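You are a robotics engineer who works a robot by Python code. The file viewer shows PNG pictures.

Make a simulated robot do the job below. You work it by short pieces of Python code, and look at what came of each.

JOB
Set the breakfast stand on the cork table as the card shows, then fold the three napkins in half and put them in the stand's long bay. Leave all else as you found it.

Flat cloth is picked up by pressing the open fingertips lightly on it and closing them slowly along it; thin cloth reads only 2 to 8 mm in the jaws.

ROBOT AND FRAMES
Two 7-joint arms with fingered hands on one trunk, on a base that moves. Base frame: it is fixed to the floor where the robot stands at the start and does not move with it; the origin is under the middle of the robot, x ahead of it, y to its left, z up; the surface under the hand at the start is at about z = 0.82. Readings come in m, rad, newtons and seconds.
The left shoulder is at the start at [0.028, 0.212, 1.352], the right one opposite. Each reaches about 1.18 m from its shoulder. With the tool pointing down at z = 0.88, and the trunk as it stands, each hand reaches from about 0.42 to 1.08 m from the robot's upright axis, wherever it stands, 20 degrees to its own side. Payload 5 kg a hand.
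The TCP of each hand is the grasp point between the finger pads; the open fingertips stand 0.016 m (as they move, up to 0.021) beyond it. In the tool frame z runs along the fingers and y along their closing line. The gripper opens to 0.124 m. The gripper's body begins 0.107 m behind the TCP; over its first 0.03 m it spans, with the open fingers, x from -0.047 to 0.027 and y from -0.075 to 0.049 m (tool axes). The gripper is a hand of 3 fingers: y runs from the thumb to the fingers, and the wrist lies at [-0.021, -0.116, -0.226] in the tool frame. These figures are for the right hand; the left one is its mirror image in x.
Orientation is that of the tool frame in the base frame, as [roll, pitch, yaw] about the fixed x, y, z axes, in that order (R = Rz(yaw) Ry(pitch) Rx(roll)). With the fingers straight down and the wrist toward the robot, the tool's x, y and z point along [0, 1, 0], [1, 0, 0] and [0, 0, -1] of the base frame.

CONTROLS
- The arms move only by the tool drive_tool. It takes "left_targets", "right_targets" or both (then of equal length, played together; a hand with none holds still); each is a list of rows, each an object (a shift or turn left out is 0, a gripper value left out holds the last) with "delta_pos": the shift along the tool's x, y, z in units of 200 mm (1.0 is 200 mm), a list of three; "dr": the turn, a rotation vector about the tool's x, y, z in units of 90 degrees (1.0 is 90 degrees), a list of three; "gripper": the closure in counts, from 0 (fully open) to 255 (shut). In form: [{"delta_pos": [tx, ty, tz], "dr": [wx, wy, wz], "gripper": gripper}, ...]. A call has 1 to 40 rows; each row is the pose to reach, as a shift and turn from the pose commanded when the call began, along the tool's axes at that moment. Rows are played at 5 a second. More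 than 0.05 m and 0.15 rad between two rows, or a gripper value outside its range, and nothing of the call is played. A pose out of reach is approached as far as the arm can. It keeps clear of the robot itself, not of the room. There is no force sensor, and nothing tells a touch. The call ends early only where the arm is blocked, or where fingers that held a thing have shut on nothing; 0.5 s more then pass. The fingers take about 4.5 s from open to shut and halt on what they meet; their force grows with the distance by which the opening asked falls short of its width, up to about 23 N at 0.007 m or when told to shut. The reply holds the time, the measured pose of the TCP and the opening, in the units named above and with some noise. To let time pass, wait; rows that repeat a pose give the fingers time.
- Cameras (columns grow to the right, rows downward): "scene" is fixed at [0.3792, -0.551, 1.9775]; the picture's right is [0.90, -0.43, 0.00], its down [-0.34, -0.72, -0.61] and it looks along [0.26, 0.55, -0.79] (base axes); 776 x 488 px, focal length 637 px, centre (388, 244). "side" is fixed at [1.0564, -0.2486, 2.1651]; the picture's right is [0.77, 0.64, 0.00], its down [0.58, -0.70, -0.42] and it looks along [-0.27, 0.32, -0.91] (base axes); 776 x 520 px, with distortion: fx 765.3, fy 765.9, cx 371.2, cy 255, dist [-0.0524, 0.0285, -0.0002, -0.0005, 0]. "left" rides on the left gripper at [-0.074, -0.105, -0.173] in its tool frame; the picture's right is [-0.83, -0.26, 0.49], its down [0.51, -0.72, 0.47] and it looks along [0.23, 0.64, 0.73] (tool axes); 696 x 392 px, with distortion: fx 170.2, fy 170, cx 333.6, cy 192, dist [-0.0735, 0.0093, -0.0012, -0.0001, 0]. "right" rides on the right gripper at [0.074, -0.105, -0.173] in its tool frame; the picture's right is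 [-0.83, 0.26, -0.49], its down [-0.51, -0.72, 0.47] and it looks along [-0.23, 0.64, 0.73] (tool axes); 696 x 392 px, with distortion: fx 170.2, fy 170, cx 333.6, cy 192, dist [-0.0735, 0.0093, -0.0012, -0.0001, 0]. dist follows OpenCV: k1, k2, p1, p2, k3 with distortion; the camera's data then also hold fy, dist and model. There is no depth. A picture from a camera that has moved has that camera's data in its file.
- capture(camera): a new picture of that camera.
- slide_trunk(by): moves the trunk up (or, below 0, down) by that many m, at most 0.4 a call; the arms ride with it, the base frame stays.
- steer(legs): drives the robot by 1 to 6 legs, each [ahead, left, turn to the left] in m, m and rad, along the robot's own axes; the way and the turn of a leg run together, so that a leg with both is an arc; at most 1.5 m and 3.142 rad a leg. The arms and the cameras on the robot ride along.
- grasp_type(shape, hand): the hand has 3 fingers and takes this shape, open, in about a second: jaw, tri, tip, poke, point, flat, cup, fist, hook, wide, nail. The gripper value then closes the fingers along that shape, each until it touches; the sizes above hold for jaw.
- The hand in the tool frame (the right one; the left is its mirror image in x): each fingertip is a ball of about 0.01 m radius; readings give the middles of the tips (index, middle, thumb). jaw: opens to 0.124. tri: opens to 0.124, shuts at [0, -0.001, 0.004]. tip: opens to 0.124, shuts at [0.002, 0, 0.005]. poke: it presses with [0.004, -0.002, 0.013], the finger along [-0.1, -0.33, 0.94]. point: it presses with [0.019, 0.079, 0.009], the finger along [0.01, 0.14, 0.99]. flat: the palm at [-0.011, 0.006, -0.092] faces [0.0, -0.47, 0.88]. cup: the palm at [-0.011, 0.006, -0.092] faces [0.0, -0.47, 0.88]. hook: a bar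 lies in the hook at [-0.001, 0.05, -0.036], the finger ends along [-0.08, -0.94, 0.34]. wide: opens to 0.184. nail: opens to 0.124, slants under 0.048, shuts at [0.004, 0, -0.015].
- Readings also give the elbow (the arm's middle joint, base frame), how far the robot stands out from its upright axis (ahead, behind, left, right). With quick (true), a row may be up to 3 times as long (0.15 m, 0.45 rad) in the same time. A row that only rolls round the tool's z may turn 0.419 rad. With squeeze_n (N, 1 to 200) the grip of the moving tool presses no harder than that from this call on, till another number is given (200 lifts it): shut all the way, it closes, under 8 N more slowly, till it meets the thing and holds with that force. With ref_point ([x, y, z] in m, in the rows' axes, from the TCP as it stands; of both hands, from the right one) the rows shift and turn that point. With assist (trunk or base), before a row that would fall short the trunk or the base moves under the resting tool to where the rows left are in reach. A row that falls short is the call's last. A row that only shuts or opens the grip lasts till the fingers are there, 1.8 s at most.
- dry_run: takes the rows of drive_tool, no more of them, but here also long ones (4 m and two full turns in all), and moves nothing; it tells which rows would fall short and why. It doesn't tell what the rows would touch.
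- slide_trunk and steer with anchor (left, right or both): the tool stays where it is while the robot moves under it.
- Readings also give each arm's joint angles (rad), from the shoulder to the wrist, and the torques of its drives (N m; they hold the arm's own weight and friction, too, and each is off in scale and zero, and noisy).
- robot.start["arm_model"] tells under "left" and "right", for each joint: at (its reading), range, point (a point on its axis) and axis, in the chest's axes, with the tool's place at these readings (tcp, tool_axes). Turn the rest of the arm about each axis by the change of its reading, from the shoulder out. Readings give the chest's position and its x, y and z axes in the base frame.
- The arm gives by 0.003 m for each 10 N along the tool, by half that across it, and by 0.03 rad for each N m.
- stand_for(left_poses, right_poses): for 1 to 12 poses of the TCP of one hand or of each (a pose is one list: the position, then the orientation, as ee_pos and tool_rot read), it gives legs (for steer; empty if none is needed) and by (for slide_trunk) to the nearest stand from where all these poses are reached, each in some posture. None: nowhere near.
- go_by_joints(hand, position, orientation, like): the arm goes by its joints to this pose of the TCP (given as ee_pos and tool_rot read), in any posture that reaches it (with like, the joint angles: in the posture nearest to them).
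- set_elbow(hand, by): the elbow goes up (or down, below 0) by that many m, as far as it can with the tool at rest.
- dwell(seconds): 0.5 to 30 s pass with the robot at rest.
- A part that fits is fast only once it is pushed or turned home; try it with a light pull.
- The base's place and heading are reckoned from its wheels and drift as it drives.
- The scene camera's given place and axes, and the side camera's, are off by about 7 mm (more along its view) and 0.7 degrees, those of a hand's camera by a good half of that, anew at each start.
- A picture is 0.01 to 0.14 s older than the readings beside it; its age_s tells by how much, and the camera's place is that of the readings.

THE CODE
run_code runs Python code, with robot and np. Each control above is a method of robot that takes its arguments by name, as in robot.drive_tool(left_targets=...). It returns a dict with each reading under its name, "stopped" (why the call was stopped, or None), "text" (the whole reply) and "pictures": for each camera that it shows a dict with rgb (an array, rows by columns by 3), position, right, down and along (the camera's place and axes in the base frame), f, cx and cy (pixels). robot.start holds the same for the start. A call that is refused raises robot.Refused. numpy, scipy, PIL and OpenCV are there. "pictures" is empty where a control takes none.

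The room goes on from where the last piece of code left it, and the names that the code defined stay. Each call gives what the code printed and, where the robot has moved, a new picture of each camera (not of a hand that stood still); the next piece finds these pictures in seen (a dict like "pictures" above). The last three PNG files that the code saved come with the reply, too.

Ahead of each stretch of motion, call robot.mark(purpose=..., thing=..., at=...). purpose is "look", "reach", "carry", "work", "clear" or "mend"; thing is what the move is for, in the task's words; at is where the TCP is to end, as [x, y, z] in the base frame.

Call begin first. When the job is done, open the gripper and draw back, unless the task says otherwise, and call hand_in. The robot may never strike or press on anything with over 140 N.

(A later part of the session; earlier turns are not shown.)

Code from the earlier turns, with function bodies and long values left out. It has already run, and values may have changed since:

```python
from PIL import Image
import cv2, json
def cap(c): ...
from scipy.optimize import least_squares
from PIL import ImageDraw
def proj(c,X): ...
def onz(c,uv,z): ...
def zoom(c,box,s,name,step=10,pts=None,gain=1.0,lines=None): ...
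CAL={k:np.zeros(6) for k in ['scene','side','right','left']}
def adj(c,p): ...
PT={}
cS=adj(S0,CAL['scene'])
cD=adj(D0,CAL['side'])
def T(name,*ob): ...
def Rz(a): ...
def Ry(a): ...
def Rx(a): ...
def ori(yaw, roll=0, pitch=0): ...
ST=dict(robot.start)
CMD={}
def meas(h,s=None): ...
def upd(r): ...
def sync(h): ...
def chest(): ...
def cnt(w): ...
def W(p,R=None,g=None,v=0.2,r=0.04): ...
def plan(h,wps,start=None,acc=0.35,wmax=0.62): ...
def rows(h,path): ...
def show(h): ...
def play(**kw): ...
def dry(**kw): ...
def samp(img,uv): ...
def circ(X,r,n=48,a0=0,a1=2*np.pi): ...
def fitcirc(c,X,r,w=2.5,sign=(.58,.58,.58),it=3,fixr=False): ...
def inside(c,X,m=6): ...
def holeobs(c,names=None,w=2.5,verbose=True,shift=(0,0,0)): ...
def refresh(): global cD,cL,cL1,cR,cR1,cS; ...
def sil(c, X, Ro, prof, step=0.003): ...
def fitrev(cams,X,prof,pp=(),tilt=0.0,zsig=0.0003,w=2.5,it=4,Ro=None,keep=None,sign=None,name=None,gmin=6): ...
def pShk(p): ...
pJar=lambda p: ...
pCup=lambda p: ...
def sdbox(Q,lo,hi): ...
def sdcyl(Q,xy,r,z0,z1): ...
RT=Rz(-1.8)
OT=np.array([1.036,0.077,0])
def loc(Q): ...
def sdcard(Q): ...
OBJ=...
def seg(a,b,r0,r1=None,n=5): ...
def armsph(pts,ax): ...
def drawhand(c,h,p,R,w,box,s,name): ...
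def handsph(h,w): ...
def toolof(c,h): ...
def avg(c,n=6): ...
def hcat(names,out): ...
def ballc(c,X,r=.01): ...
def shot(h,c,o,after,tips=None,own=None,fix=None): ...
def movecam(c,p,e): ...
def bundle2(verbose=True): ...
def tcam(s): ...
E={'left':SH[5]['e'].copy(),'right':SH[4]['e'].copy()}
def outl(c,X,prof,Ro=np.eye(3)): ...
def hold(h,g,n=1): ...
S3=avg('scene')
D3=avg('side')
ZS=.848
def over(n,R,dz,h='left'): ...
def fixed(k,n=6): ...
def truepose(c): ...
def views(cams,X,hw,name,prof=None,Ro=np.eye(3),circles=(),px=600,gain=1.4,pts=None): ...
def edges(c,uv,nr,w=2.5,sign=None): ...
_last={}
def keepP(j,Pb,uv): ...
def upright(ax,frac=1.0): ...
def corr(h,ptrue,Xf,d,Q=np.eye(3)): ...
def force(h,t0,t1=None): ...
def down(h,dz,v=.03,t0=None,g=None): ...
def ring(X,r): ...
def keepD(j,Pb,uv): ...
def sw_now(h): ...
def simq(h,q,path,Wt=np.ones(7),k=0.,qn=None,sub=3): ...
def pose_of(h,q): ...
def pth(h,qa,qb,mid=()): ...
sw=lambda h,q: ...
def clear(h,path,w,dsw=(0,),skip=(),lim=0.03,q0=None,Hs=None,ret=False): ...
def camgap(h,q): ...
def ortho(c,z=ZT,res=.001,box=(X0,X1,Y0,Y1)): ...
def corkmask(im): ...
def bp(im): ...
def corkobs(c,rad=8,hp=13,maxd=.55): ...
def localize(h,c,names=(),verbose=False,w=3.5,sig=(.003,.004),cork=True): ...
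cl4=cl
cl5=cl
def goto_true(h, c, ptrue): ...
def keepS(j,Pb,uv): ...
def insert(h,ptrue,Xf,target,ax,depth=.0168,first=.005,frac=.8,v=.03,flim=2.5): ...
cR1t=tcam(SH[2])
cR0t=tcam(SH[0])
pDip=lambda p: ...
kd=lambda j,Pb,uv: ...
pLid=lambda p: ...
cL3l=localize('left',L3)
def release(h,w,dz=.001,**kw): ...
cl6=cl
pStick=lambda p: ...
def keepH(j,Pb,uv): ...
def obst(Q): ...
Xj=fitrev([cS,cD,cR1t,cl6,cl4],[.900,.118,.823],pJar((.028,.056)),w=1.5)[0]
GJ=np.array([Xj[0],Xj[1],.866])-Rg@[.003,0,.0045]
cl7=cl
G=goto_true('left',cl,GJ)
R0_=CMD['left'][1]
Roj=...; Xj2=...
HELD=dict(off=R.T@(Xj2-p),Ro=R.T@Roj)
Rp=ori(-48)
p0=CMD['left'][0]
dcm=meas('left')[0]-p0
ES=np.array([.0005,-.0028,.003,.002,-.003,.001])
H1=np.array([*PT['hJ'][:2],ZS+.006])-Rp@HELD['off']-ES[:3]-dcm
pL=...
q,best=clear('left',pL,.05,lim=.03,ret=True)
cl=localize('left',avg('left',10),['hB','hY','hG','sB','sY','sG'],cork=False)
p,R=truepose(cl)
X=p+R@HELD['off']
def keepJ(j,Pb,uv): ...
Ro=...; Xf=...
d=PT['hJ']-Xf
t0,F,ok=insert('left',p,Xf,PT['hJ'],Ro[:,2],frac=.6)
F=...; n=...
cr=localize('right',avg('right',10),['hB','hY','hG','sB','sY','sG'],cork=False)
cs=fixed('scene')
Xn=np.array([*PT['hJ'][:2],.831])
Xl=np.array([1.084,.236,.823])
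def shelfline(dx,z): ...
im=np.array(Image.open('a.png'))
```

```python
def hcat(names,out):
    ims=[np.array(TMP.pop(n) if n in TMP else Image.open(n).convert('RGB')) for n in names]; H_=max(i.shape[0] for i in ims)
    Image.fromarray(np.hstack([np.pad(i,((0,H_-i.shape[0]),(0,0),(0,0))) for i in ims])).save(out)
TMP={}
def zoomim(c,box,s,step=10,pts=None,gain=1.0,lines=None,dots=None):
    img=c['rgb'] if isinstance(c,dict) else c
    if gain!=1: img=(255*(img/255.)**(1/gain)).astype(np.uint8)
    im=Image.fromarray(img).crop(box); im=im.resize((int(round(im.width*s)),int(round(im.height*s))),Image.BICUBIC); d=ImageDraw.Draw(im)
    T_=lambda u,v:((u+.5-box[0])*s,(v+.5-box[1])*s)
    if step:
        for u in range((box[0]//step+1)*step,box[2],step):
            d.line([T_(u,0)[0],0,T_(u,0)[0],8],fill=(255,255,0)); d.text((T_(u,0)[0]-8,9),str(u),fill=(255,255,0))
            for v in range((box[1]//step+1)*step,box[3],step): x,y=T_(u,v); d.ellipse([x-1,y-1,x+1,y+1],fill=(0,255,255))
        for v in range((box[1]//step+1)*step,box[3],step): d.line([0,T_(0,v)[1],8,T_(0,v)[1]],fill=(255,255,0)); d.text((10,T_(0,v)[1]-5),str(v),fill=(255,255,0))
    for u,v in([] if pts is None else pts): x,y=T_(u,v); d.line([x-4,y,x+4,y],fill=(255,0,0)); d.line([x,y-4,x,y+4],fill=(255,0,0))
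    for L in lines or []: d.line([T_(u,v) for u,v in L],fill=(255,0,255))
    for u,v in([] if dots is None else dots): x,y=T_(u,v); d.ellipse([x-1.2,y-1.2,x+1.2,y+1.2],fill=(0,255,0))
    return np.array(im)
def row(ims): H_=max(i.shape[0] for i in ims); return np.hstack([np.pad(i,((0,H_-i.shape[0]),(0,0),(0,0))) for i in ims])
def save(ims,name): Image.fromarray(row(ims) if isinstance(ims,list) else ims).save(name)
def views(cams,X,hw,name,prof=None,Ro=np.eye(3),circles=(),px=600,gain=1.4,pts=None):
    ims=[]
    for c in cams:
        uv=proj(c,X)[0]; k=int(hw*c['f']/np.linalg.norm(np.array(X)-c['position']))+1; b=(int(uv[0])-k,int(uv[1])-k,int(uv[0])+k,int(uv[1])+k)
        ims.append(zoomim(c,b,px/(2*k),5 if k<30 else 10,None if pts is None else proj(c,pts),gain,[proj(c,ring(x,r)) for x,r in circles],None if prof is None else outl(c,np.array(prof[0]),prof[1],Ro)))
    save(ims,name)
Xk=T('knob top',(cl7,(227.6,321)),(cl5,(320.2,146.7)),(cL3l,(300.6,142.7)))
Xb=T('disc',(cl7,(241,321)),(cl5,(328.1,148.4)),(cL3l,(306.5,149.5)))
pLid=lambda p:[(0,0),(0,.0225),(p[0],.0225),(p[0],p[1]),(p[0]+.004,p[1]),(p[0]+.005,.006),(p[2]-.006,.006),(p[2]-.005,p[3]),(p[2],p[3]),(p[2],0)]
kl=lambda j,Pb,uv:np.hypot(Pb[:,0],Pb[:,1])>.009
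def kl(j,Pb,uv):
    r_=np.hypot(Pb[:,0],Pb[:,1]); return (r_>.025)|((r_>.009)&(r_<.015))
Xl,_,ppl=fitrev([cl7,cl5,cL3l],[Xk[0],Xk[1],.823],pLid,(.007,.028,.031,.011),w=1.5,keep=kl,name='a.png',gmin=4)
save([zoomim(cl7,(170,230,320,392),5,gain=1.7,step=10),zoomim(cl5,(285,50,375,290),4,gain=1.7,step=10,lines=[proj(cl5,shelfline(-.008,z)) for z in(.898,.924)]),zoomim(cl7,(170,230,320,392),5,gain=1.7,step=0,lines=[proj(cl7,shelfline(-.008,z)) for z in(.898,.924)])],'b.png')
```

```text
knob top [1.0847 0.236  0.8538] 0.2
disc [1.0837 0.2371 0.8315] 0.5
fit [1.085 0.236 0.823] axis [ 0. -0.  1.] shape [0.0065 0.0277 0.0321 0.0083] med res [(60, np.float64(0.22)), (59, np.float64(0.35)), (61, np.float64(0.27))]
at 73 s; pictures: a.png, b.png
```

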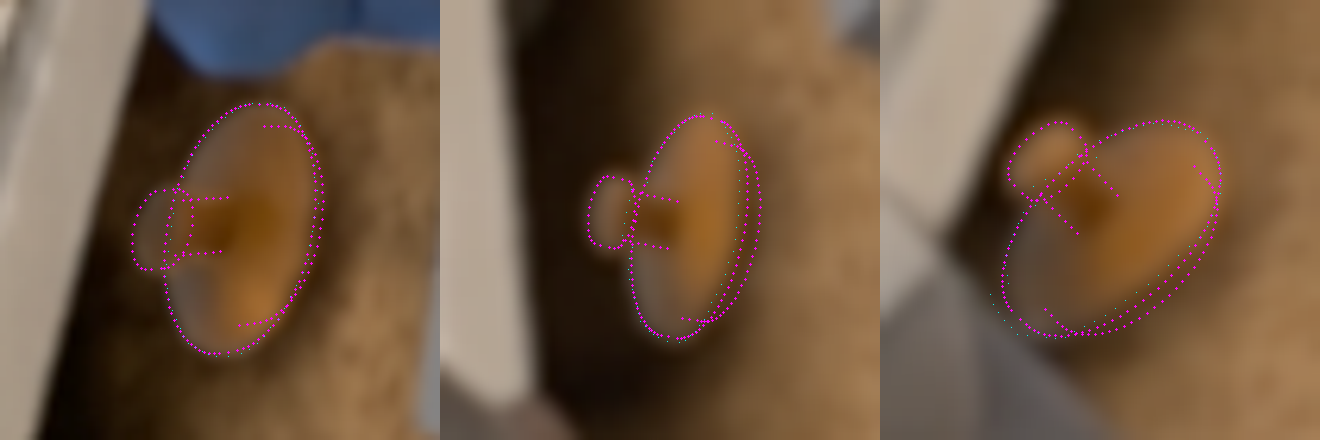

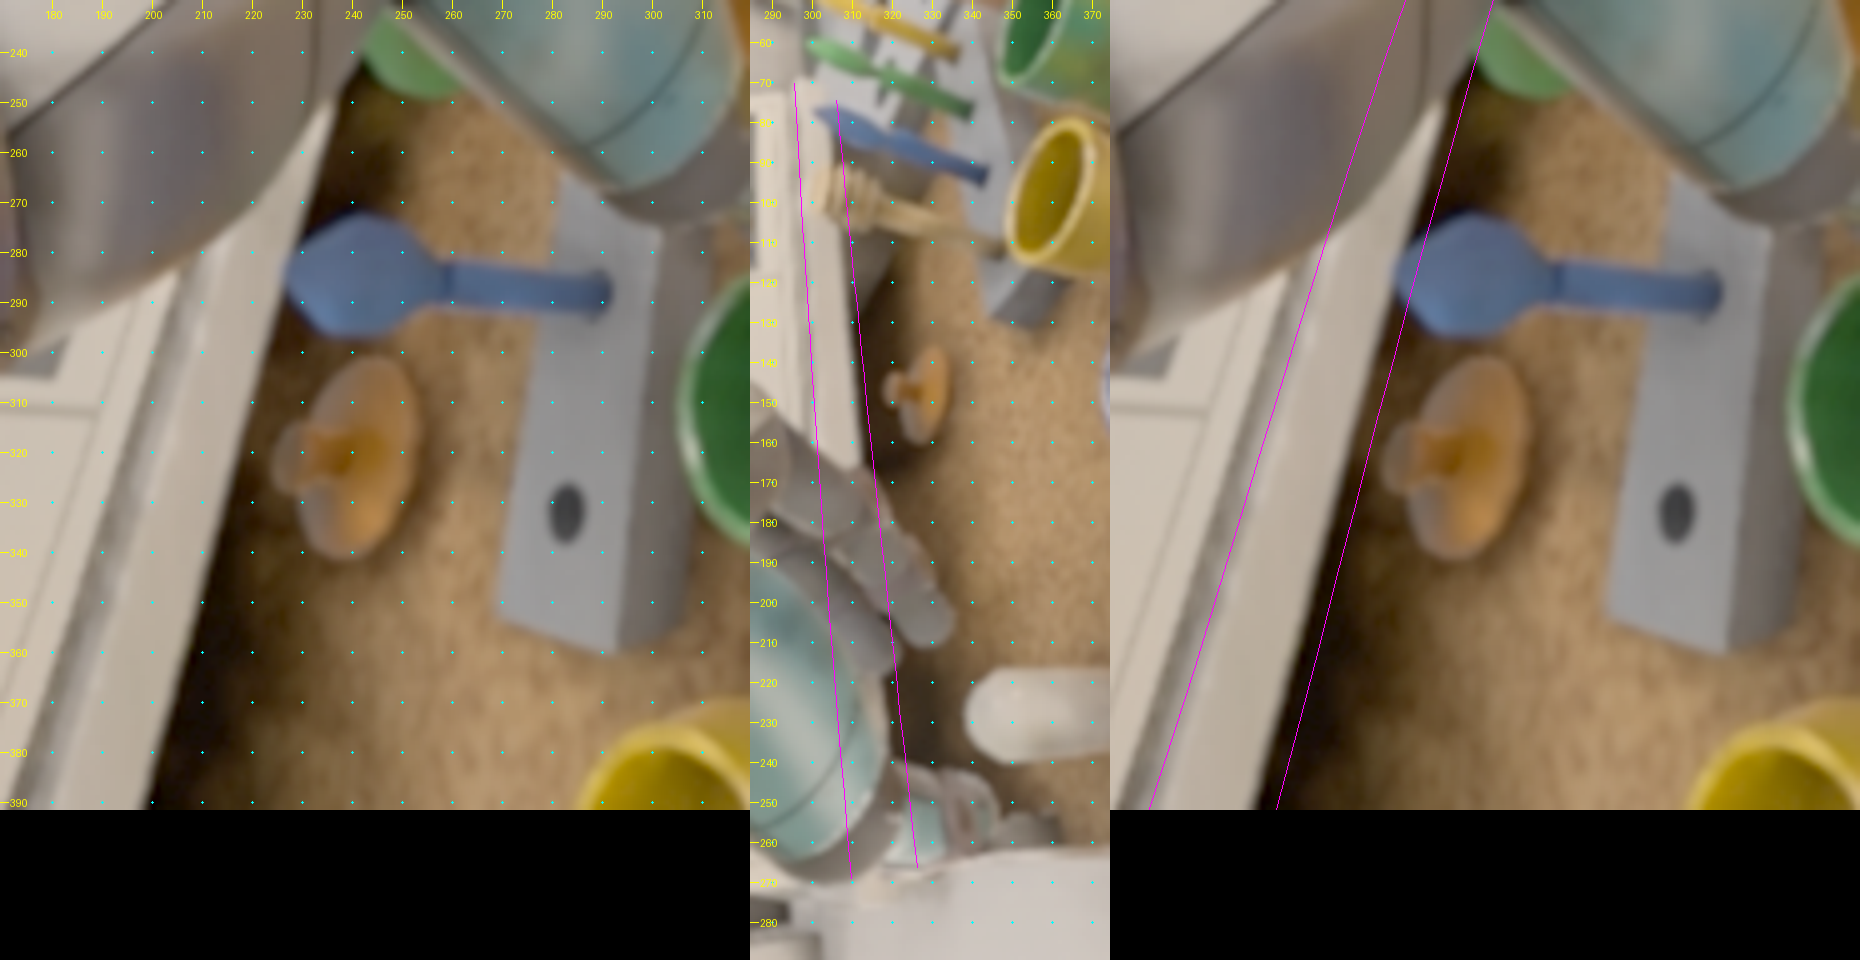

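```python
def shl(x,ys): return np.stack([x[0]+x[2]*(ys-.236),ys,np.full(len(ys),x[1])],1)
x=np.array([1.032,.901,.031])
sets=[(cl5,np.linspace(.29,.36,12)),(cl7,np.linspace(.19,.27,12)),(cS,np.r_[np.linspace(.11,.13,4),np.linspace(.2,.42,12)]),(cL3l,np.linspace(.22,.33,10)),(cl4,np.linspace(.30,.42,10)),(cR0t,np.linspace(.27,.42,10))]
for it in range(3):
    D=[]
    for c,ys in sets:
        uv=proj(c,shl(x,ys)); t=proj(c,shl(x,ys+.001))-uv; nr=np.stack([t[:,1],-t[:,0]],1); nr/=np.linalg.norm(nr,axis=1)[:,None]
        nr*=np.sign(((proj(c,shl(x,ys)-[0,0,.001])-uv)*nr).sum(1))[:,None]; e,g=edges(c,uv,nr,3 if it==0 else 2,(-.58,-.58,-.58)); D.append((c,ys,e,nr))
    s=least_squares(lambda x:np.concatenate([((proj(c,shl(x,ys))-e)*nr).sum(1) for c,ys,e,nr in D]),x,loss='soft_l1',f_scale=.3,x_scale=.001); x=s.x
print(x,[np.median(((proj(c,shl(x,ys))-e)*nr).sum(1)).round(2) for c,ys,e,nr in D])
SHX=x.copy()
print('rack',[onz(cl7,u,.847) for u in[(268.5,352.5),(292.5,361)]],PT['rNL'],PT['rFL'],PT['rNR'],PT['rFR'])
for n,c0 in(('cupB',[.8883,.3785]),('cupY',[.910,.284]),('cupG',[.8917,.208])):
    X_,r_,e_=fitcirc(cD,[*c0,.879],.0215,w=1.5,sign=(.58,.58,.58)); X2,r2,e2=fitcirc(cS,[*c0,.879],.0215,w=1.5,sign=(.58,.58,.58)); X3,r3,e3=fitcirc(cl4,[*c0,.879],.0215,w=1.5); print(n,X_,r_,X2,r2,X3,r3)
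```

```text
[1.0289 0.9046 0.0325] [np.float64(-0.02), np.float64(0.01), np.float64(-0.0), np.float64(-0.15), np.float64(-0.04), np.float64(0.1)]
rack [array([0.9941, 0.2617, 0.847 ]), array([0.9541, 0.2636, 0.847 ])] [0.9531 0.2614 0.8473] [0.9921 0.2614 0.8472] [0.947  0.0637 0.8472] [0.9868 0.063  0.8473]
cupB [0.8885 0.3788 0.879 ] 0.021338746796104636 [0.8883 0.3787 0.879 ] 0.020483887116382885 [0.8891 0.3787 0.879 ] 0.02120738990819044
cupY [0.9103 0.2843 0.879 ] 0.021065949122714568 [0.9104 0.2837 0.879 ] 0.020629471360548105 [0.9104 0.2846 0.879 ] 0.020503975620877482
cupG [0.8914 0.2075 0.879 ] 0.021211197089313644 [0.8912 0.2068 0.879 ] 0.0207726716857873 [0.8916 0.2078 0.879 ] 0.020236452314506482
at 73 s; pictures: none, as the robot has not moved
```

```python
cl=localize('left',avg('left',10),['hB','hY','hG','sB','sY','sG'],cork=False); cd=fixed('side')
def hull(c,S):
    L=[]
    for q in S: L.append(ballc(c,q[:3],q[3]))
    return L
def maskof(c,S,box,s):
    m=np.zeros((int((box[3]-box[1])*s),int((box[2]-box[0])*s)),np.uint8)
    for L in hull(c,S): cv2.fillPoly(m,[np.int32(np.round((L+.5-box[:2])*s))],255)
    return m
def overlay(c,S,box,s,gain=1.4):
    im=zoomim(c,box,s,0,gain=gain); m=maskof(c,S,np.array(box),s); cn,_=cv2.findContours(m,cv2.RETR_LIST,cv2.CHAIN_APPROX_NONE); im=im.copy(); cv2.drawContours(im,cn,-1,(0,255,0),1); return im
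def place(Hs,p,R): return np.c_[Hs[:,:3]@R.T+p,Hs[:,3]]
def dense(h,w,n=12):
    global seg
    old=seg; seg=lambda a,b,r0,r1=None,n_=n,**k: old(a,b,r0,r1,n_)
    S=handsph(h,w); seg=old; return S
p,R=truepose(cl); S=place(dense('left',.046),p,R)
save([overlay(cr,S,(220,0,360,175),5),overlay(cs,S,(525,160,655,310),6)],'a.png')
p2,R2_=truepose(cl5); cd5=None
p3,R3_=truepose(cL3l); S3_=place(dense('left',.024),p3,R3_); cD3=adj(D3,CAL['side']); cS3=adj(S3,CAL['scene'])
save([overlay(cD3,S3_,(530,110,640,305),5),overlay(cS3,S3_,(380,20,480,170),6.5)],'b.png')
```

```text
left e [ 0.0006 -0.003   0.0025  0.0002 -0.0028 -0.0002] holes 6 [0.13 0.05 0.09 0.14 0.2  0.1 ] cork 0
at 73 s; pictures: a.png, b.png
```

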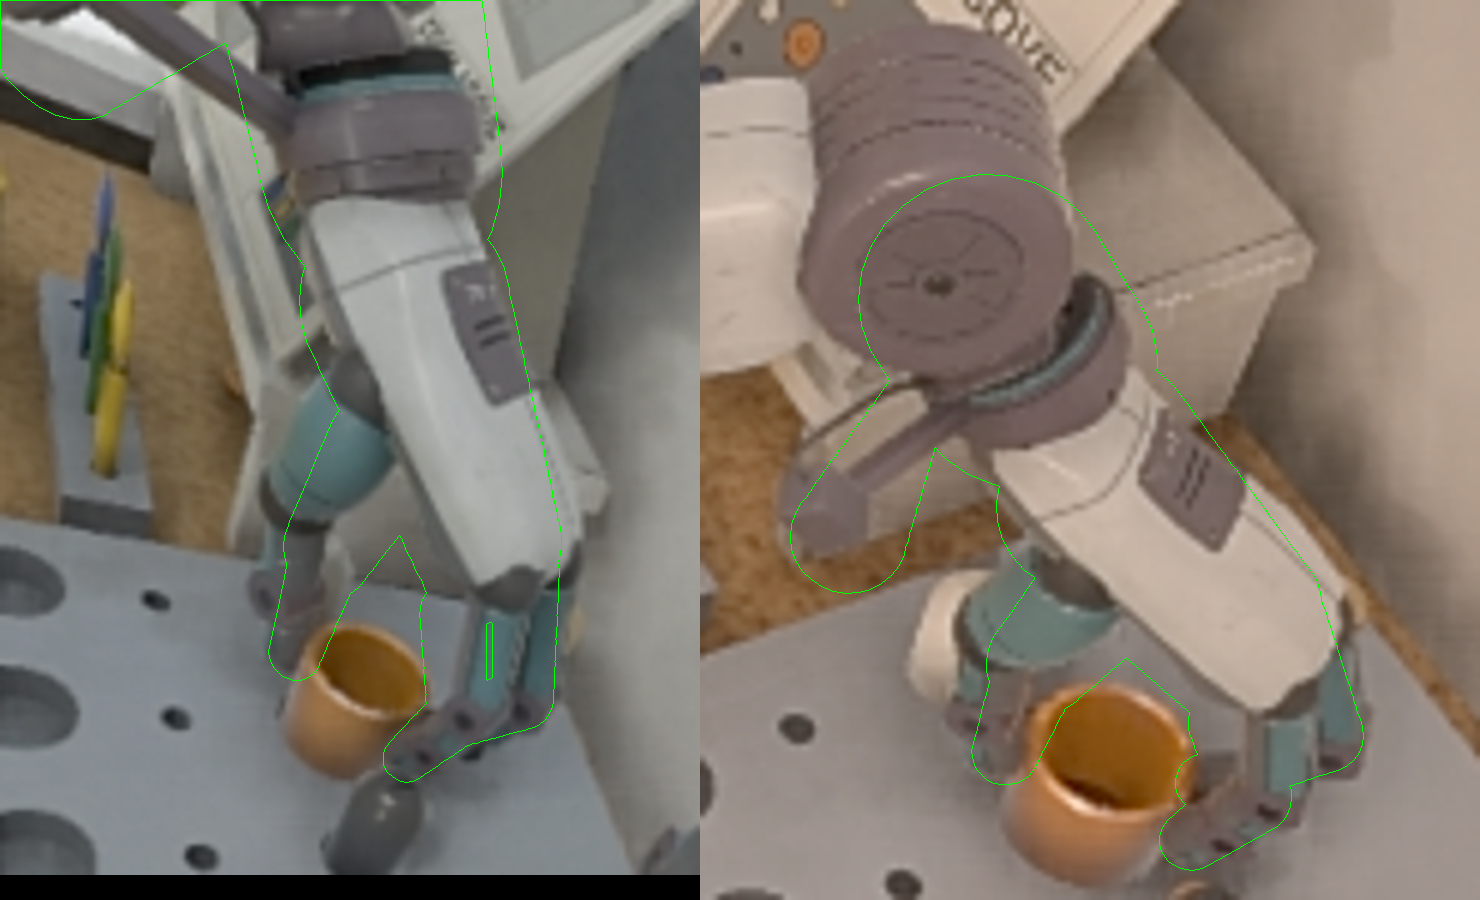

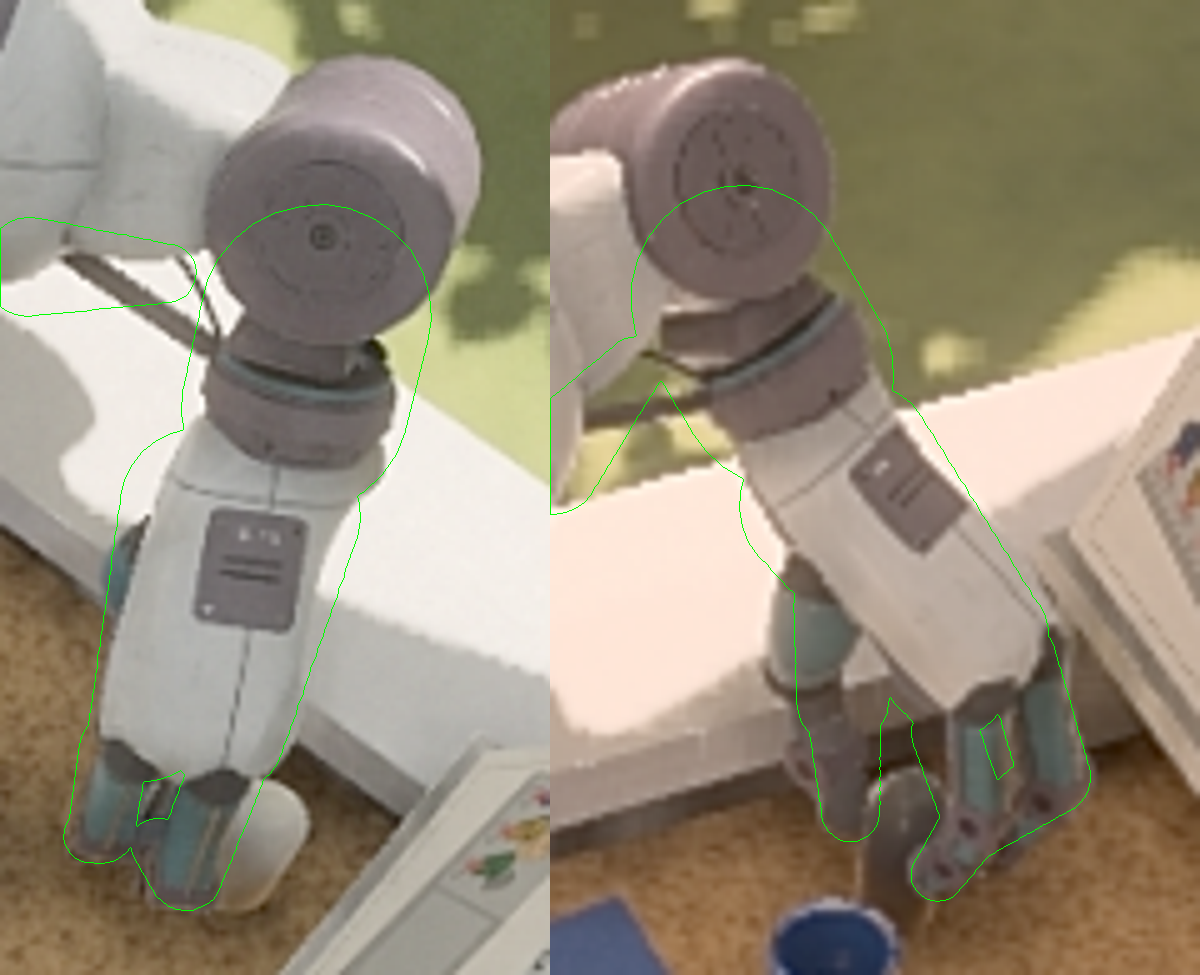

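```python
robot.mark(purpose='clear',thing='honey jar',at=(CMD['left'][0]+[0,0,.1]).tolist())
r=release('left',.066,dz=.002)
p0,R0_=CMD['left']
pL=plan('left',[W(p0+[0,0,.07],v=.1,r=.02),W([1.01,-.05,1.0],ori(-35))])
clear('left',pL,.066,lim=.02); clear('left',pL[-1:],.124,lim=.04,q0=simq('left',ST['left_joint angles'],pL)[-1])
r=play(left=pL)
robot.mark(purpose='reach',thing='green spoon',at=[.965,.139,.927])
r=upd(robot.grasp_type(shape='tip',hand='left')); show('left'); print(ST['left_fingertips'],ST['left_shape'])
pL=plan('left',[W([.955,.135,1.0],ori(0),cnt(.036),v=.1)]); clear('left',pL,.1,lim=.04)
pL+=[(pL[-1][0],pL[-1][1],cnt(.036))]
r=play(left=pL); print(ST['left_fingertips'],sw_now('left'))
```

```text
left pos [ 1.0473 -0.0725  0.8741] err mm [ 1.7 -0.5 -0.4] rot err [ 0.002 -0.004 -0.002] w 0.0636 elbow [0.5938, 0.207, 0.999] q [0.862, 0.323, -0.527, 1.463, 0.792, -1.267, -0.365] t 74.6
left rows 8 sw 32..33 end 32 q [ 0.88  0.38 -0.46  1.76  0.69 -1.49 -0.01] limit margin 0.51 (j6) cam-forearm 0.060 [('hand:jar', 0.004, 0), ('hand:pep', 0.012, 0), ('hand:diphead', 0.012, 0)]
left rows 1 sw 32..32 end 32 q [ 0.88  0.38 -0.46  1.76  0.69 -1.49 -0.01] limit margin 0.51 (j6) cam-forearm 0.079 []
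left pos [ 1.0113 -0.0513  0.9993] err mm [ 1.3 -1.3 -0.7] rot err [0.001 0.001 0.   ] w 0.0636 elbow [0.5961, 0.229, 1.01] q [0.878, 0.367, -0.457, 1.754, 0.682, -1.499, -0.016] t 76.8
left pos [ 1.0113 -0.0513  0.9994] err mm [ 1.3 -1.3 -0.6] rot err [0.001 0.001 0.   ] w 0.1163 elbow [0.5961, 0.229, 1.01] q [0.878, 0.367, -0.457, 1.752, 0.682, -1.499, -0.017] t 77.7
[[-0.0013, 0.0698, 0.0024], [0.013, -0.0039, -0.0508], [0.0001, -0.0715, 0.0019]] tip
left rows 12 sw 32..34 end 34 q [ 0.65  0.54 -0.23  1.99  0.46 -1.61  0.39] limit margin 0.40 (j6) cam-forearm 0.079 [('hand:card', 0.022, 6)]
left pos [0.9559 0.1338 0.9999] err mm [ 0.9 -1.2 -0.1] rot err [ 0.002  0.004 -0.002] w 0.0339 elbow [0.5009, 0.311, 0.9889] q [0.658, 0.541, -0.23, 1.986, 0.457, -1.613, 0.394] t 81.2
[[-0.0009, 0.0278, 0.0054], [0.0134, -0.0031, -0.0562], [-0.0005, -0.0293, 0.0034]] 34.42097825226059
at 81 s; pictures: scene, left, side
```

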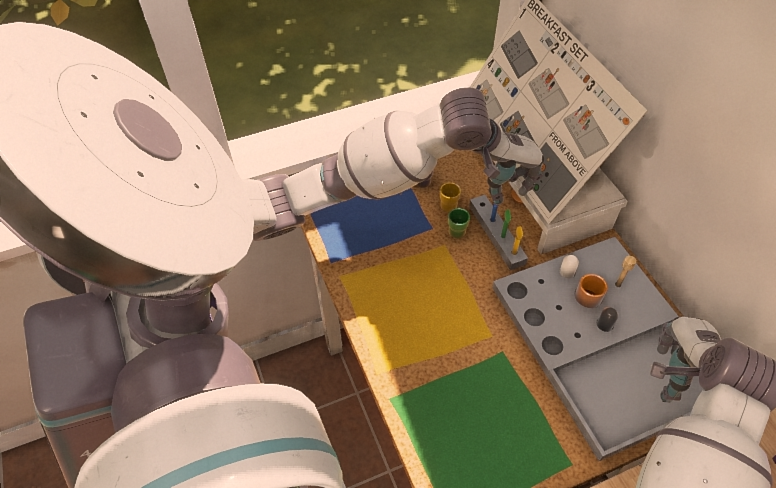

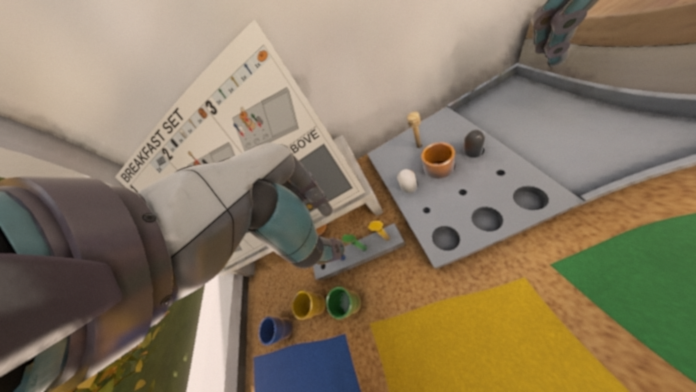

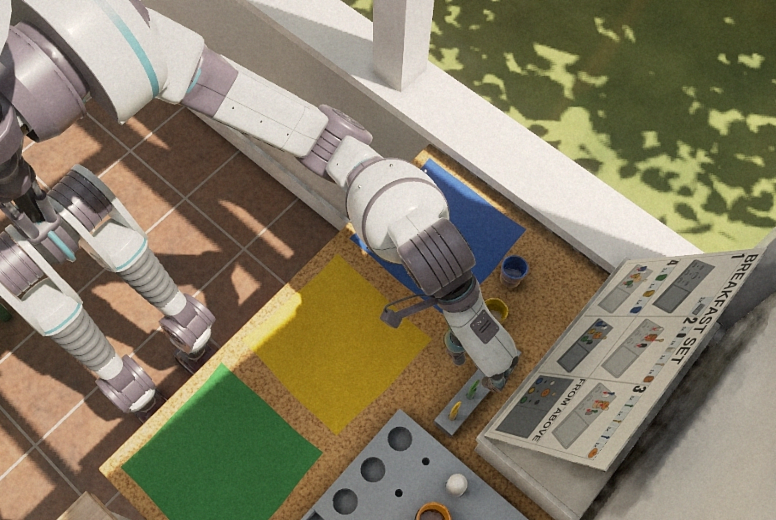

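```python
E['left']=np.array([.0015,-.0028,.003,.002,-.003,.002])
cl=localize('left',avg('left',10),['hB','hY','hG','sB','sY','sG']); cl8=cl; cs=fixed('scene',10); cd=fixed('side',10); cr=localize('right',avg('right',10),['hB','hY','hG','sB','sY','sG'],cork=False)
p,R=truepose(cl)
def tipsph(h,w,n=7):
    y=w/2+.0115; S=[]
    pip=(.009,.033+.55*y,-.03); S+=[seg((.016,.036,-.076),pip,.0115,n=n),seg(pip,(.001,y,.005),.0115,.0095,n=n)]
    S+=[seg((-.02,.042,-.085),(-.017,.03,-.034),.0125,n=n),seg((-.017,.03,-.034),(-.015,.004,-.036),.012,n=3),seg((-.015,.004,-.036),(-.0134,-.003,-.056),.011,n=3)]
    tj=(.005,-.034-.42*y,-.052); S+=[seg((.011,-.031,-.098),(.008,-.036-.2*y,-.074),.015,.019,n=4),seg((.008,-.036-.2*y,-.074),tj,.019,.014,n=4),seg(tj,(.002,-.012-.9*y,-.014),.0125,.012,n=n),seg((.002,-.012-.9*y,-.014),(0,-y,.003),.012,.0105,n=3)]
    S+=[seg((.010,.028,-.088),(-.006,-.045,-.145),.017,.022,n=n),seg((-.018,.032,-.095),(-.028,-.04,-.148),.017,.022,n=n),seg((-.004,.03,-.092),(-.017,-.042,-.147),.017,.022,n=n)]
    S+=[seg((-.021,-.066,-.16),(-.021,-.082,-.181),.032,n=3),seg((.074,-.107,-.18),(.02,-.085,-.185),.016,.008,n=n)]
    S=np.vstack(S)
    if h=='left': S[:,0]*=-1
    return S
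S=place(tipsph('left',.034,14),p,R)
save([overlay(cs,S,(465,110,565,215),8,1.6),overlay(cd,S,(425,275,535,405),7,1.6)],'a.png')
save([zoomim(cs,(465,110,565,215),8,0,gain=1.6),zoomim(cd,(425,275,535,405),7,0,gain=1.6)],'b.png')
save([overlay(cl,S,(150,120,380,320),4,1.6),overlay(cr,S,(190,0,330,90),6,1.6)],'c.png')
```

```text
left e [ 0.0014 -0.0028  0.0031  0.0035 -0.0084  0.0022] holes 6 [0.06 0.05 0.12 0.23 0.19 0.17] cork 141 0.17
right e [-0.004   0.0064 -0.0001  0.0024  0.0007 -0.0036] holes 6 [0.01 0.02 0.09 0.07 0.09 0.05] cork 0 
code60:9: RuntimeWarning: invalid value encountered in cast
  for L in hull(c,S): cv2.fillPoly(m,[np.int32(np.round((L+.5-box[:2])*s))],255)
at 81 s; pictures: a.png, b.png, c.png
```

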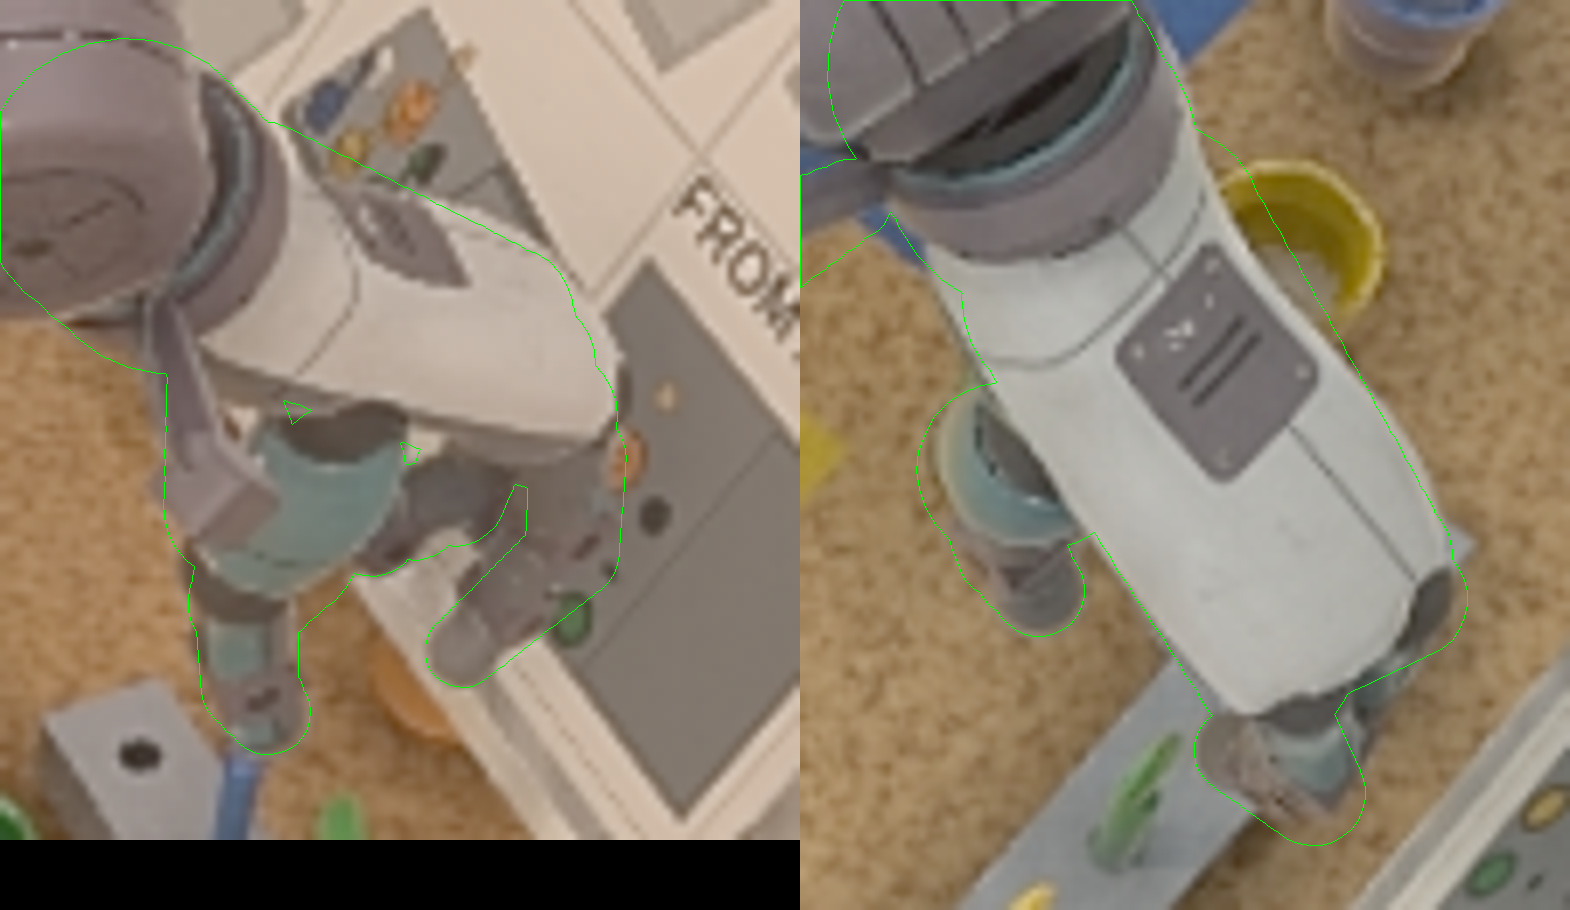

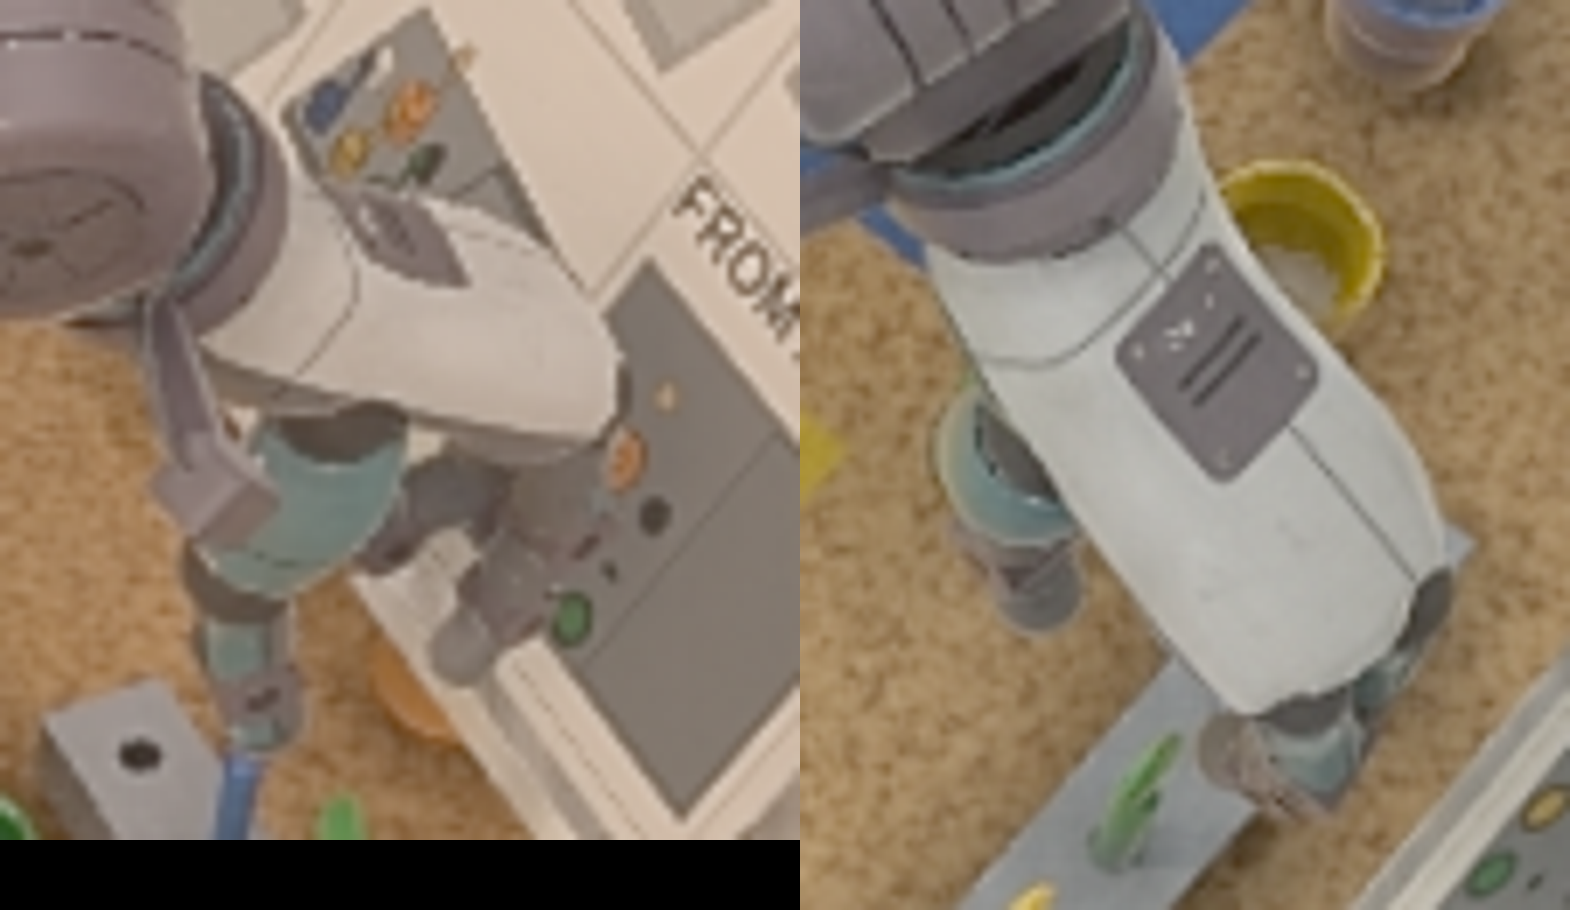

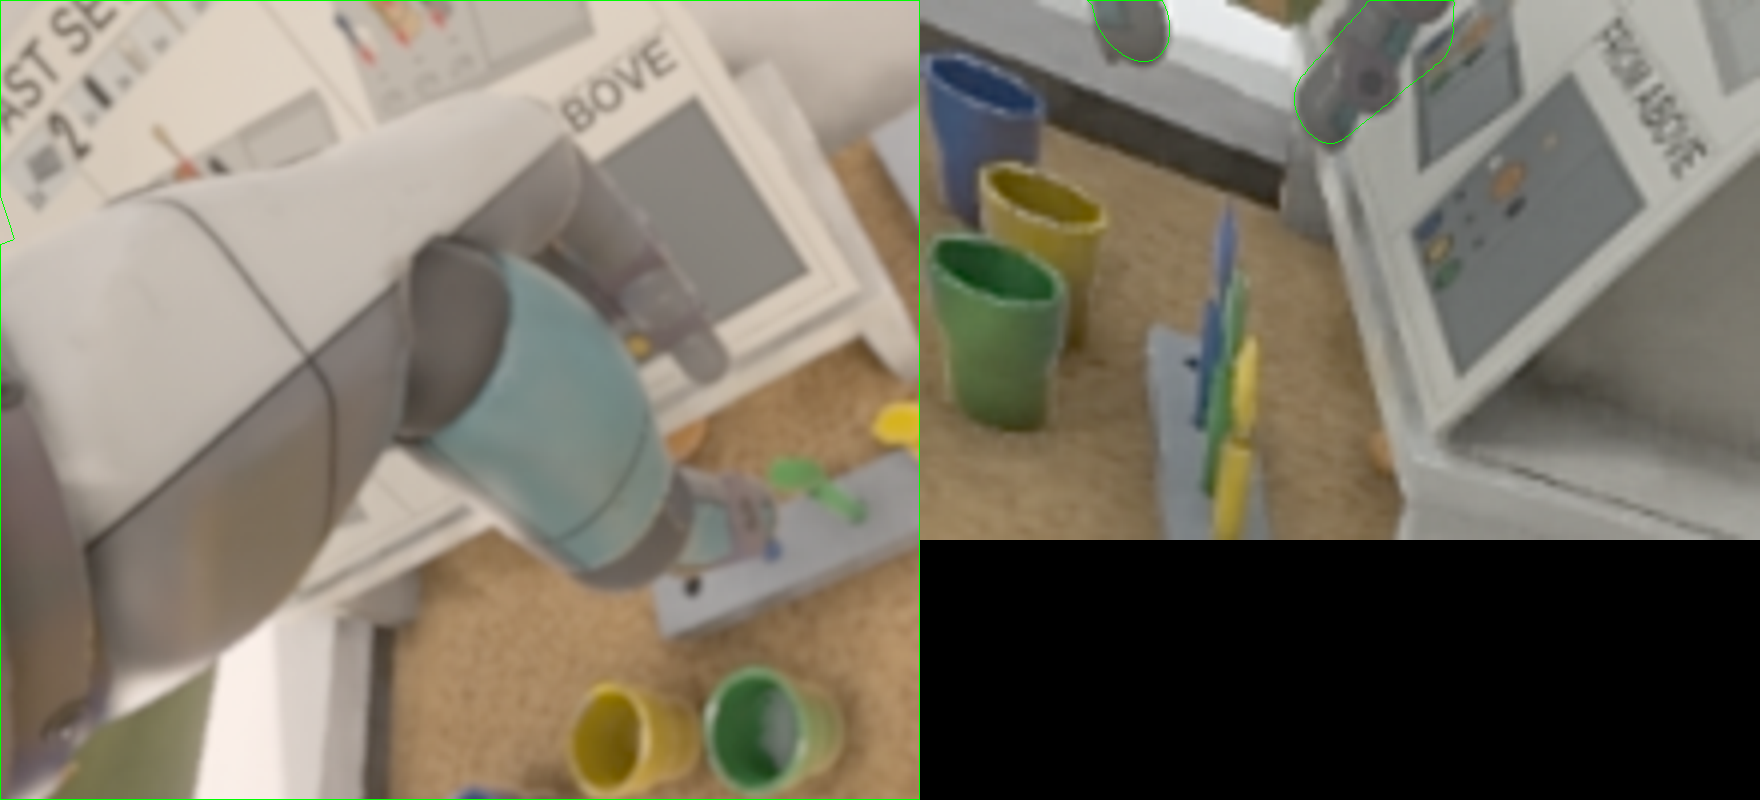

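```python
RS=Rz(-np.degrees(np.arctan(SHX[2]))); OS=np.array([SHX[0],.236,0])
_obst4=obst
def obst(Q):
    o=_obst4(Q); q=(Q-OS)@RS
    o['shelf']=sdbox(q,[0,-.168,SHX[1]],[.2,.265,.924]); o['table']=sdbox(Q,[.552,-.39,.79],[1.23,.52,.823])
    q=(Q-[.970,.1625,0])@RS; o['rack']=sdbox(q,[-.02,-.1,.8],[.02,.1,.8472])
    return o
OBJ.update(cupB=[.8885,.3787,.0245,.8795],cupY=[.9103,.2842,.0245,.8795],cupG=[.8914,.2074,.0245,.8795])
def drum(pts,ax):
    wr=pts[5]; a=ax[5]; b=np.cross(a,[0,0,1]); b/=np.linalg.norm(b); c=np.cross(a,b); t=np.linspace(0,2*np.pi,14,endpoint=False)[:,None]
    ringp=.035*(b*np.cos(t)+c*np.sin(t)); return np.vstack([np.c_[wr+a*k+ringp,np.full(14,.012)] for k in(-.036,0,.036)])
def armsph(pts,ax):
    e,wr=pts[3],pts[5]; f=wr-pts[4]
    return np.vstack([seg(pts[2],e,.08,.065),seg(e-ax[3]*.03,e+ax[3]*.03,.06,n=3),seg(e,pts[4],.06),seg(pts[4]+.3*f,pts[4]+.52*f,.085,n=3),seg(pts[4]+.7*f,pts[4]+.9*f,.05,n=3),drum(pts,ax)])
def oriH(psi,th,rho):
    # fingers toward azimuth psi, th below level, index on top; rho>0 lowers the finger side
    return Rz(psi)@Ry(th)@Rx(-rho)@np.array([[0,0,-1],[0,1,0],[1,0,0.]]).T
print(oriH(0,25,10))
Hs=tipsph('left',.03); KN=np.array([1.085,.236,.8485])
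def score(psi,th,rho,skip,dz=0):
    R=oriH(psi,th,rho); p=KN+[0,0,dz]-R@[0,0,.004]; S=place(Hs,p,R); wr=p+R@[.0213,-.1158,-.2255]
    S=np.vstack([S,[*wr,.056]]); o={k:(d-S[:,3]).min() for k,d in obst(S[:,:3]).items() if k not in skip}
    o['disc']=(sdcyl(S[:,:3],KN[:2],.028,.82,.8345)-S[:,3]).min()+.004
    k=min(o,key=o.get); return o[k],k,o
for skip in((),('spB','spG','spY')):
    res=[]
    for psi in range(-70,41,5):
        for th in range(12,42,3):
            for rho in range(-5,46,5):
                s_,k,o=score(psi,th,rho,skip); res.append((round(float(s_),4),k,psi,th,rho))
    res.sort(key=lambda r:-r[0]); print(skip)
    for rho in range(0,46,5): print('  ',[r for r in res if r[4]==rho][:3])
```

```text
[[-0.4162 -0.0734  0.9063]
 [-0.1736  0.9848  0.    ]
 [-0.8925 -0.1574 -0.4226]]
()
   [(-0.0056, 'spB', -5, 27, 0), (-0.0066, 'cupG', -10, 27, 0), (-0.0067, 'shelf', -20, 27, 0)]
   [(-0.0025, 'shelf', -10, 27, 5), (-0.0032, 'shelf', -15, 27, 5), (-0.0047, 'shelf', -20, 27, 5)]
   [(-0.0026, 'shelf', -20, 27, 10), (-0.0034, 'shelf', -15, 27, 10), (-0.0035, 'cupG', -10, 24, 10)]
   [(-0.002, 'shelf', -20, 24, 15), (-0.0023, 'cupY', -25, 24, 15), (-0.0033, 'shelf', -15, 24, 15)]
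   [(-0.0015, 'shelf', -55, 18, 20), (-0.0016, 'cupY', -45, 21, 20), (-0.0017, 'shelf', -20, 21, 20)]
   [(-0.0029, 'shelf', -50, 18, 25), (-0.0032, 'cupG', -20, 18, 25), (-0.0037, 'cupG', -15, 18, 25)]
   [(-0.0043, 'shelf', -20, 18, 30), (-0.0045, 'cupY', -25, 18, 30), (-0.0047, 'shelf', -45, 18, 30)]
   [(-0.0067, 'shelf', -35, 18, 35), (-0.0067, 'shelf', -30, 18, 35), (-0.007, 'shelf', -25, 18, 35)]
   [(-0.0084, 'table', -45, 15, 40), (-0.0084, 'table', -40, 15, 40), (-0.0084, 'cupY', -30, 15, 40)]
   [(-0.0095, 'shelf', -30, 15, 45), (-0.0096, 'shelf', -25, 15, 45), (-0.0097, 'shelf', -35, 15, 45)]
('spB', 'spG', 'spY')
   [(0.0027, 'rack', 5, 21, 0), (0.0001, 'rack', 10, 21, 0), (-0.0003, 'rack', 15, 21, 0)]
   [(-0.0011, 'rack', 5, 21, 5), (-0.0014, 'cupG', 0, 21, 5), (-0.0025, 'shelf', -10, 27, 5)]
   [(-0.0018, 'rack', 0, 21, 10), (-0.0026, 'shelf', -20, 27, 10), (-0.0034, 'shelf', -15, 27, 10)]
   [(-0.002, 'shelf', -20, 24, 15), (-0.0023, 'cupY', -25, 24, 15), (-0.0027, 'shelf', -5, 21, 15)]
   [(-0.0015, 'shelf', -55, 18, 20), (-0.0016, 'cupY', -45, 21, 20), (-0.0017, 'shelf', -20, 21, 20)]
   [(-0.0029, 'shelf', -50, 18, 25), (-0.0032, 'cupG', -20, 18, 25), (-0.0037, 'cupG', -15, 18, 25)]
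   [(-0.0043, 'shelf', -20, 18, 30), (-0.0045, 'cupY', -25, 18, 30), (-0.0047, 'shelf', -45, 18, 30)]
   [(-0.0067, 'shelf', -35, 18, 35), (-0.0067, 'shelf', -30, 18, 35), (-0.007, 'shelf', -25, 18, 35)]
   [(-0.0084, 'table', -45, 15, 40), (-0.0084, 'table', -40, 15, 40), (-0.0084, 'cupY', -30, 15, 40)]
   [(-0.0095, 'shelf', -30, 15, 45), (-0.0096, 'shelf', -25, 15, 45), (-0.0097, 'shelf', -35, 15, 45)]
at 81 s; pictures: none, as the robot has not moved
```

```python
def score2(psi,th,rho,back,zt,skip,w=.066):
    R=oriH(psi,th,rho); u=Rz(psi)@[1,0,0]; p=np.array([1.085,.236,zt])-back*u-R@[0,0,.004]; o={}
    for ww in(w,.052):
        H_=tipsph('left',ww); S=place(H_,p,R); wr=p+R@[.0213,-.1158,-.2255]; S=np.vstack([S,[*wr,.056]]); notip=np.r_[H_[:,2]<-.008,True]
        for k,d in obst(S[:,:3]).items():
            if k in skip: continue
            d=d-S[:,3]
            if k=='table': d=d[notip]+.003
            o[k]=min(o.get(k,9),d.min())
        o['knob']=min(o.get('knob',9),(sdcyl(S[:,:3],KN[:2],.0095,.82,.856)-S[:,3]).min())
    k=min(o,key=o.get); return o[k],k,o
for skip in((),('spB','spG','spY')):
  for back in(.004,.010):
    res=[]
    for psi in range(-45,31,5):
        for th in range(26,46,2):
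            for rho in(-3,0,3):
                s_,k,o=score2(psi,th,rho,back,.834,skip); res.append((round(float(s_),4),k,psi,th,rho))
    res.sort(key=lambda r:-r[0]); print(skip,back,res[:4]); o=score2(*res[0][2:],back,.834,skip)[2]; print('    ',{k:round(float(v),4) for k,v in o.items() if v<.02})
res=[]
for psi in range(-4,21,2):
    for th in range(17,28,1):
        for rho in range(-10,6,2):
            s_,k,o=score(psi,th,rho,('spB','spG','spY')); res.append((round(float(s_),4),k,psi,th,rho))
res.sort(key=lambda r:-r[0]); print(res[:4],{k:round(float(v),4) for k,v in score(*res[0][2:],('spB','spG','spY'))[2].items() if v<.02})
```

```text
() 0.004 [(-0.0006, 'spB', -10, 34, 3), (-0.0007, 'shelf', -15, 34, 3), (-0.0016, 'cupG', -10, 34, 0), (-0.0025, 'shelf', -10, 36, 0)]
     {'table': 0.0074, 'shelf': 0.002, 'rack': 0.014, 'cupY': 0.0186, 'cupG': 0.0018, 'spB': -0.0006, 'knob': 0.0176}
() 0.01 [(0.0014, 'shelf', -10, 36, 3), (0.0006, 'shelf', -15, 36, 3), (0.0003, 'cupG', -20, 34, 3), (0.0002, 'cupG', -10, 34, 3)]
     {'table': 0.0088, 'shelf': 0.0014, 'rack': 0.0175, 'cupY': 0.0168, 'cupG': 0.0057, 'spB': 0.0018, 'knob': 0.0187}
('spB', 'spG', 'spY') 0.004 [(0.0048, 'shelf', 5, 32, -3), (0.0034, 'cupG', 0, 32, 0), (0.0031, 'rack', 5, 30, -3), (0.0028, 'shelf', 5, 32, 0)]
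     {'table': 0.0086, 'shelf': 0.0048, 'rack': 0.0056, 'cupG': 0.0087, 'knob': 0.0179}
('spB', 'spG', 'spY') 0.01 [(0.0047, 'rack', 5, 34, -3), (0.003, 'cupG', 0, 34, 0), (0.0026, 'shelf', 0, 34, 3), (0.0025, 'rack', 5, 34, 0)]
     {'table': 0.01, 'shelf': 0.0052, 'rack': 0.0047, 'cupG': 0.0076, 'knob': 0.0191}
[(0.0049, 'rack', 6, 21, -4), (0.0046, 'rack', 8, 21, -6), (0.0043, 'rack', 10, 21, -6), (0.0041, 'shelf', 6, 21, -6)] {'table': 0.0127, 'shelf': 0.0054, 'rack': 0.0049, 'cupG': 0.0055, 'disc': 0.0061}
at 81 s; pictures: none, as the robot has not moved
```

```python
SGN=dict(G=(.65,-.75,.1),Y=(-.35,-.3,.88),B=(.7,.1,-.7))
SP={}; ims=[]
for k,xy in(('G',(.9695,.139)),('Y',(.9675,.089)),('B',(.971,.188))):
    cams=[cS,cl6,cl4,cR0t,cR1t,cl5]
    X_,Ro_,pp_,im=fitrev(cams,[xy[0],xy[1],.831],lambda p:[(0,0),(0,p[0]),(.072,p[0]),(.072,0)],(.0045,),tilt=.08,w=2,keep=lambda j,Pb,uv:(Pb[:,2]>.024)&(Pb[:,2]<.068),sign=SGN[k],gmin=3,name='ret')
    SP[k]=(X_,Ro_); print(k,'bowl centre on axis',X_+Ro_[:,2]*.093); ims.append(cv2.resize(im,None,fx=.72,fy=.72))
save(np.vstack(ims),'a.png')
X_,Ro_=SP['G']
views([cl8,cr,cs,cd,cl4],X_+Ro_[:,2]*.085,.035,'b.png',px=400,pts=np.array([X_+Ro_[:,2]*z for z in(.074,.093,.111)]))
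```

```text
fit [0.9693 0.138  0.831 ] axis [-0.0057 -0.001   1.    ] shape [0.0048] med res [(28, np.float64(0.1)), (28, np.float64(0.12)), (28, np.float64(0.17)), (28, np.float64(0.19)), (28, np.float64(0.18)), (28, np.float64(0.21))]
G bowl centre on axis [0.9688 0.1379 0.924 ]
fit [0.9674 0.0881 0.831 ] axis [0.0017 0.0026 1.    ] shape [0.0048] med res [(28, np.float64(0.15)), (28, np.float64(0.14)), (28, np.float64(0.16)), (28, np.float64(0.23)), (28, np.float64(0.17)), (28, np.float64(0.22))]
Y bowl centre on axis [0.9675 0.0883 0.924 ]
fit [0.971 0.188 0.831] axis [-0.0083 -0.0033  1.    ] shape [0.005] med res [(28, np.float64(0.12)), (28, np.float64(0.08)), (28, np.float64(0.12)), (28, np.float64(0.18)), (28, np.float64(0.22)), (28, np.float64(0.22))]
B bowl centre on axis [0.9702 0.1877 0.924 ]
at 81 s; pictures: a.png, b.png
```

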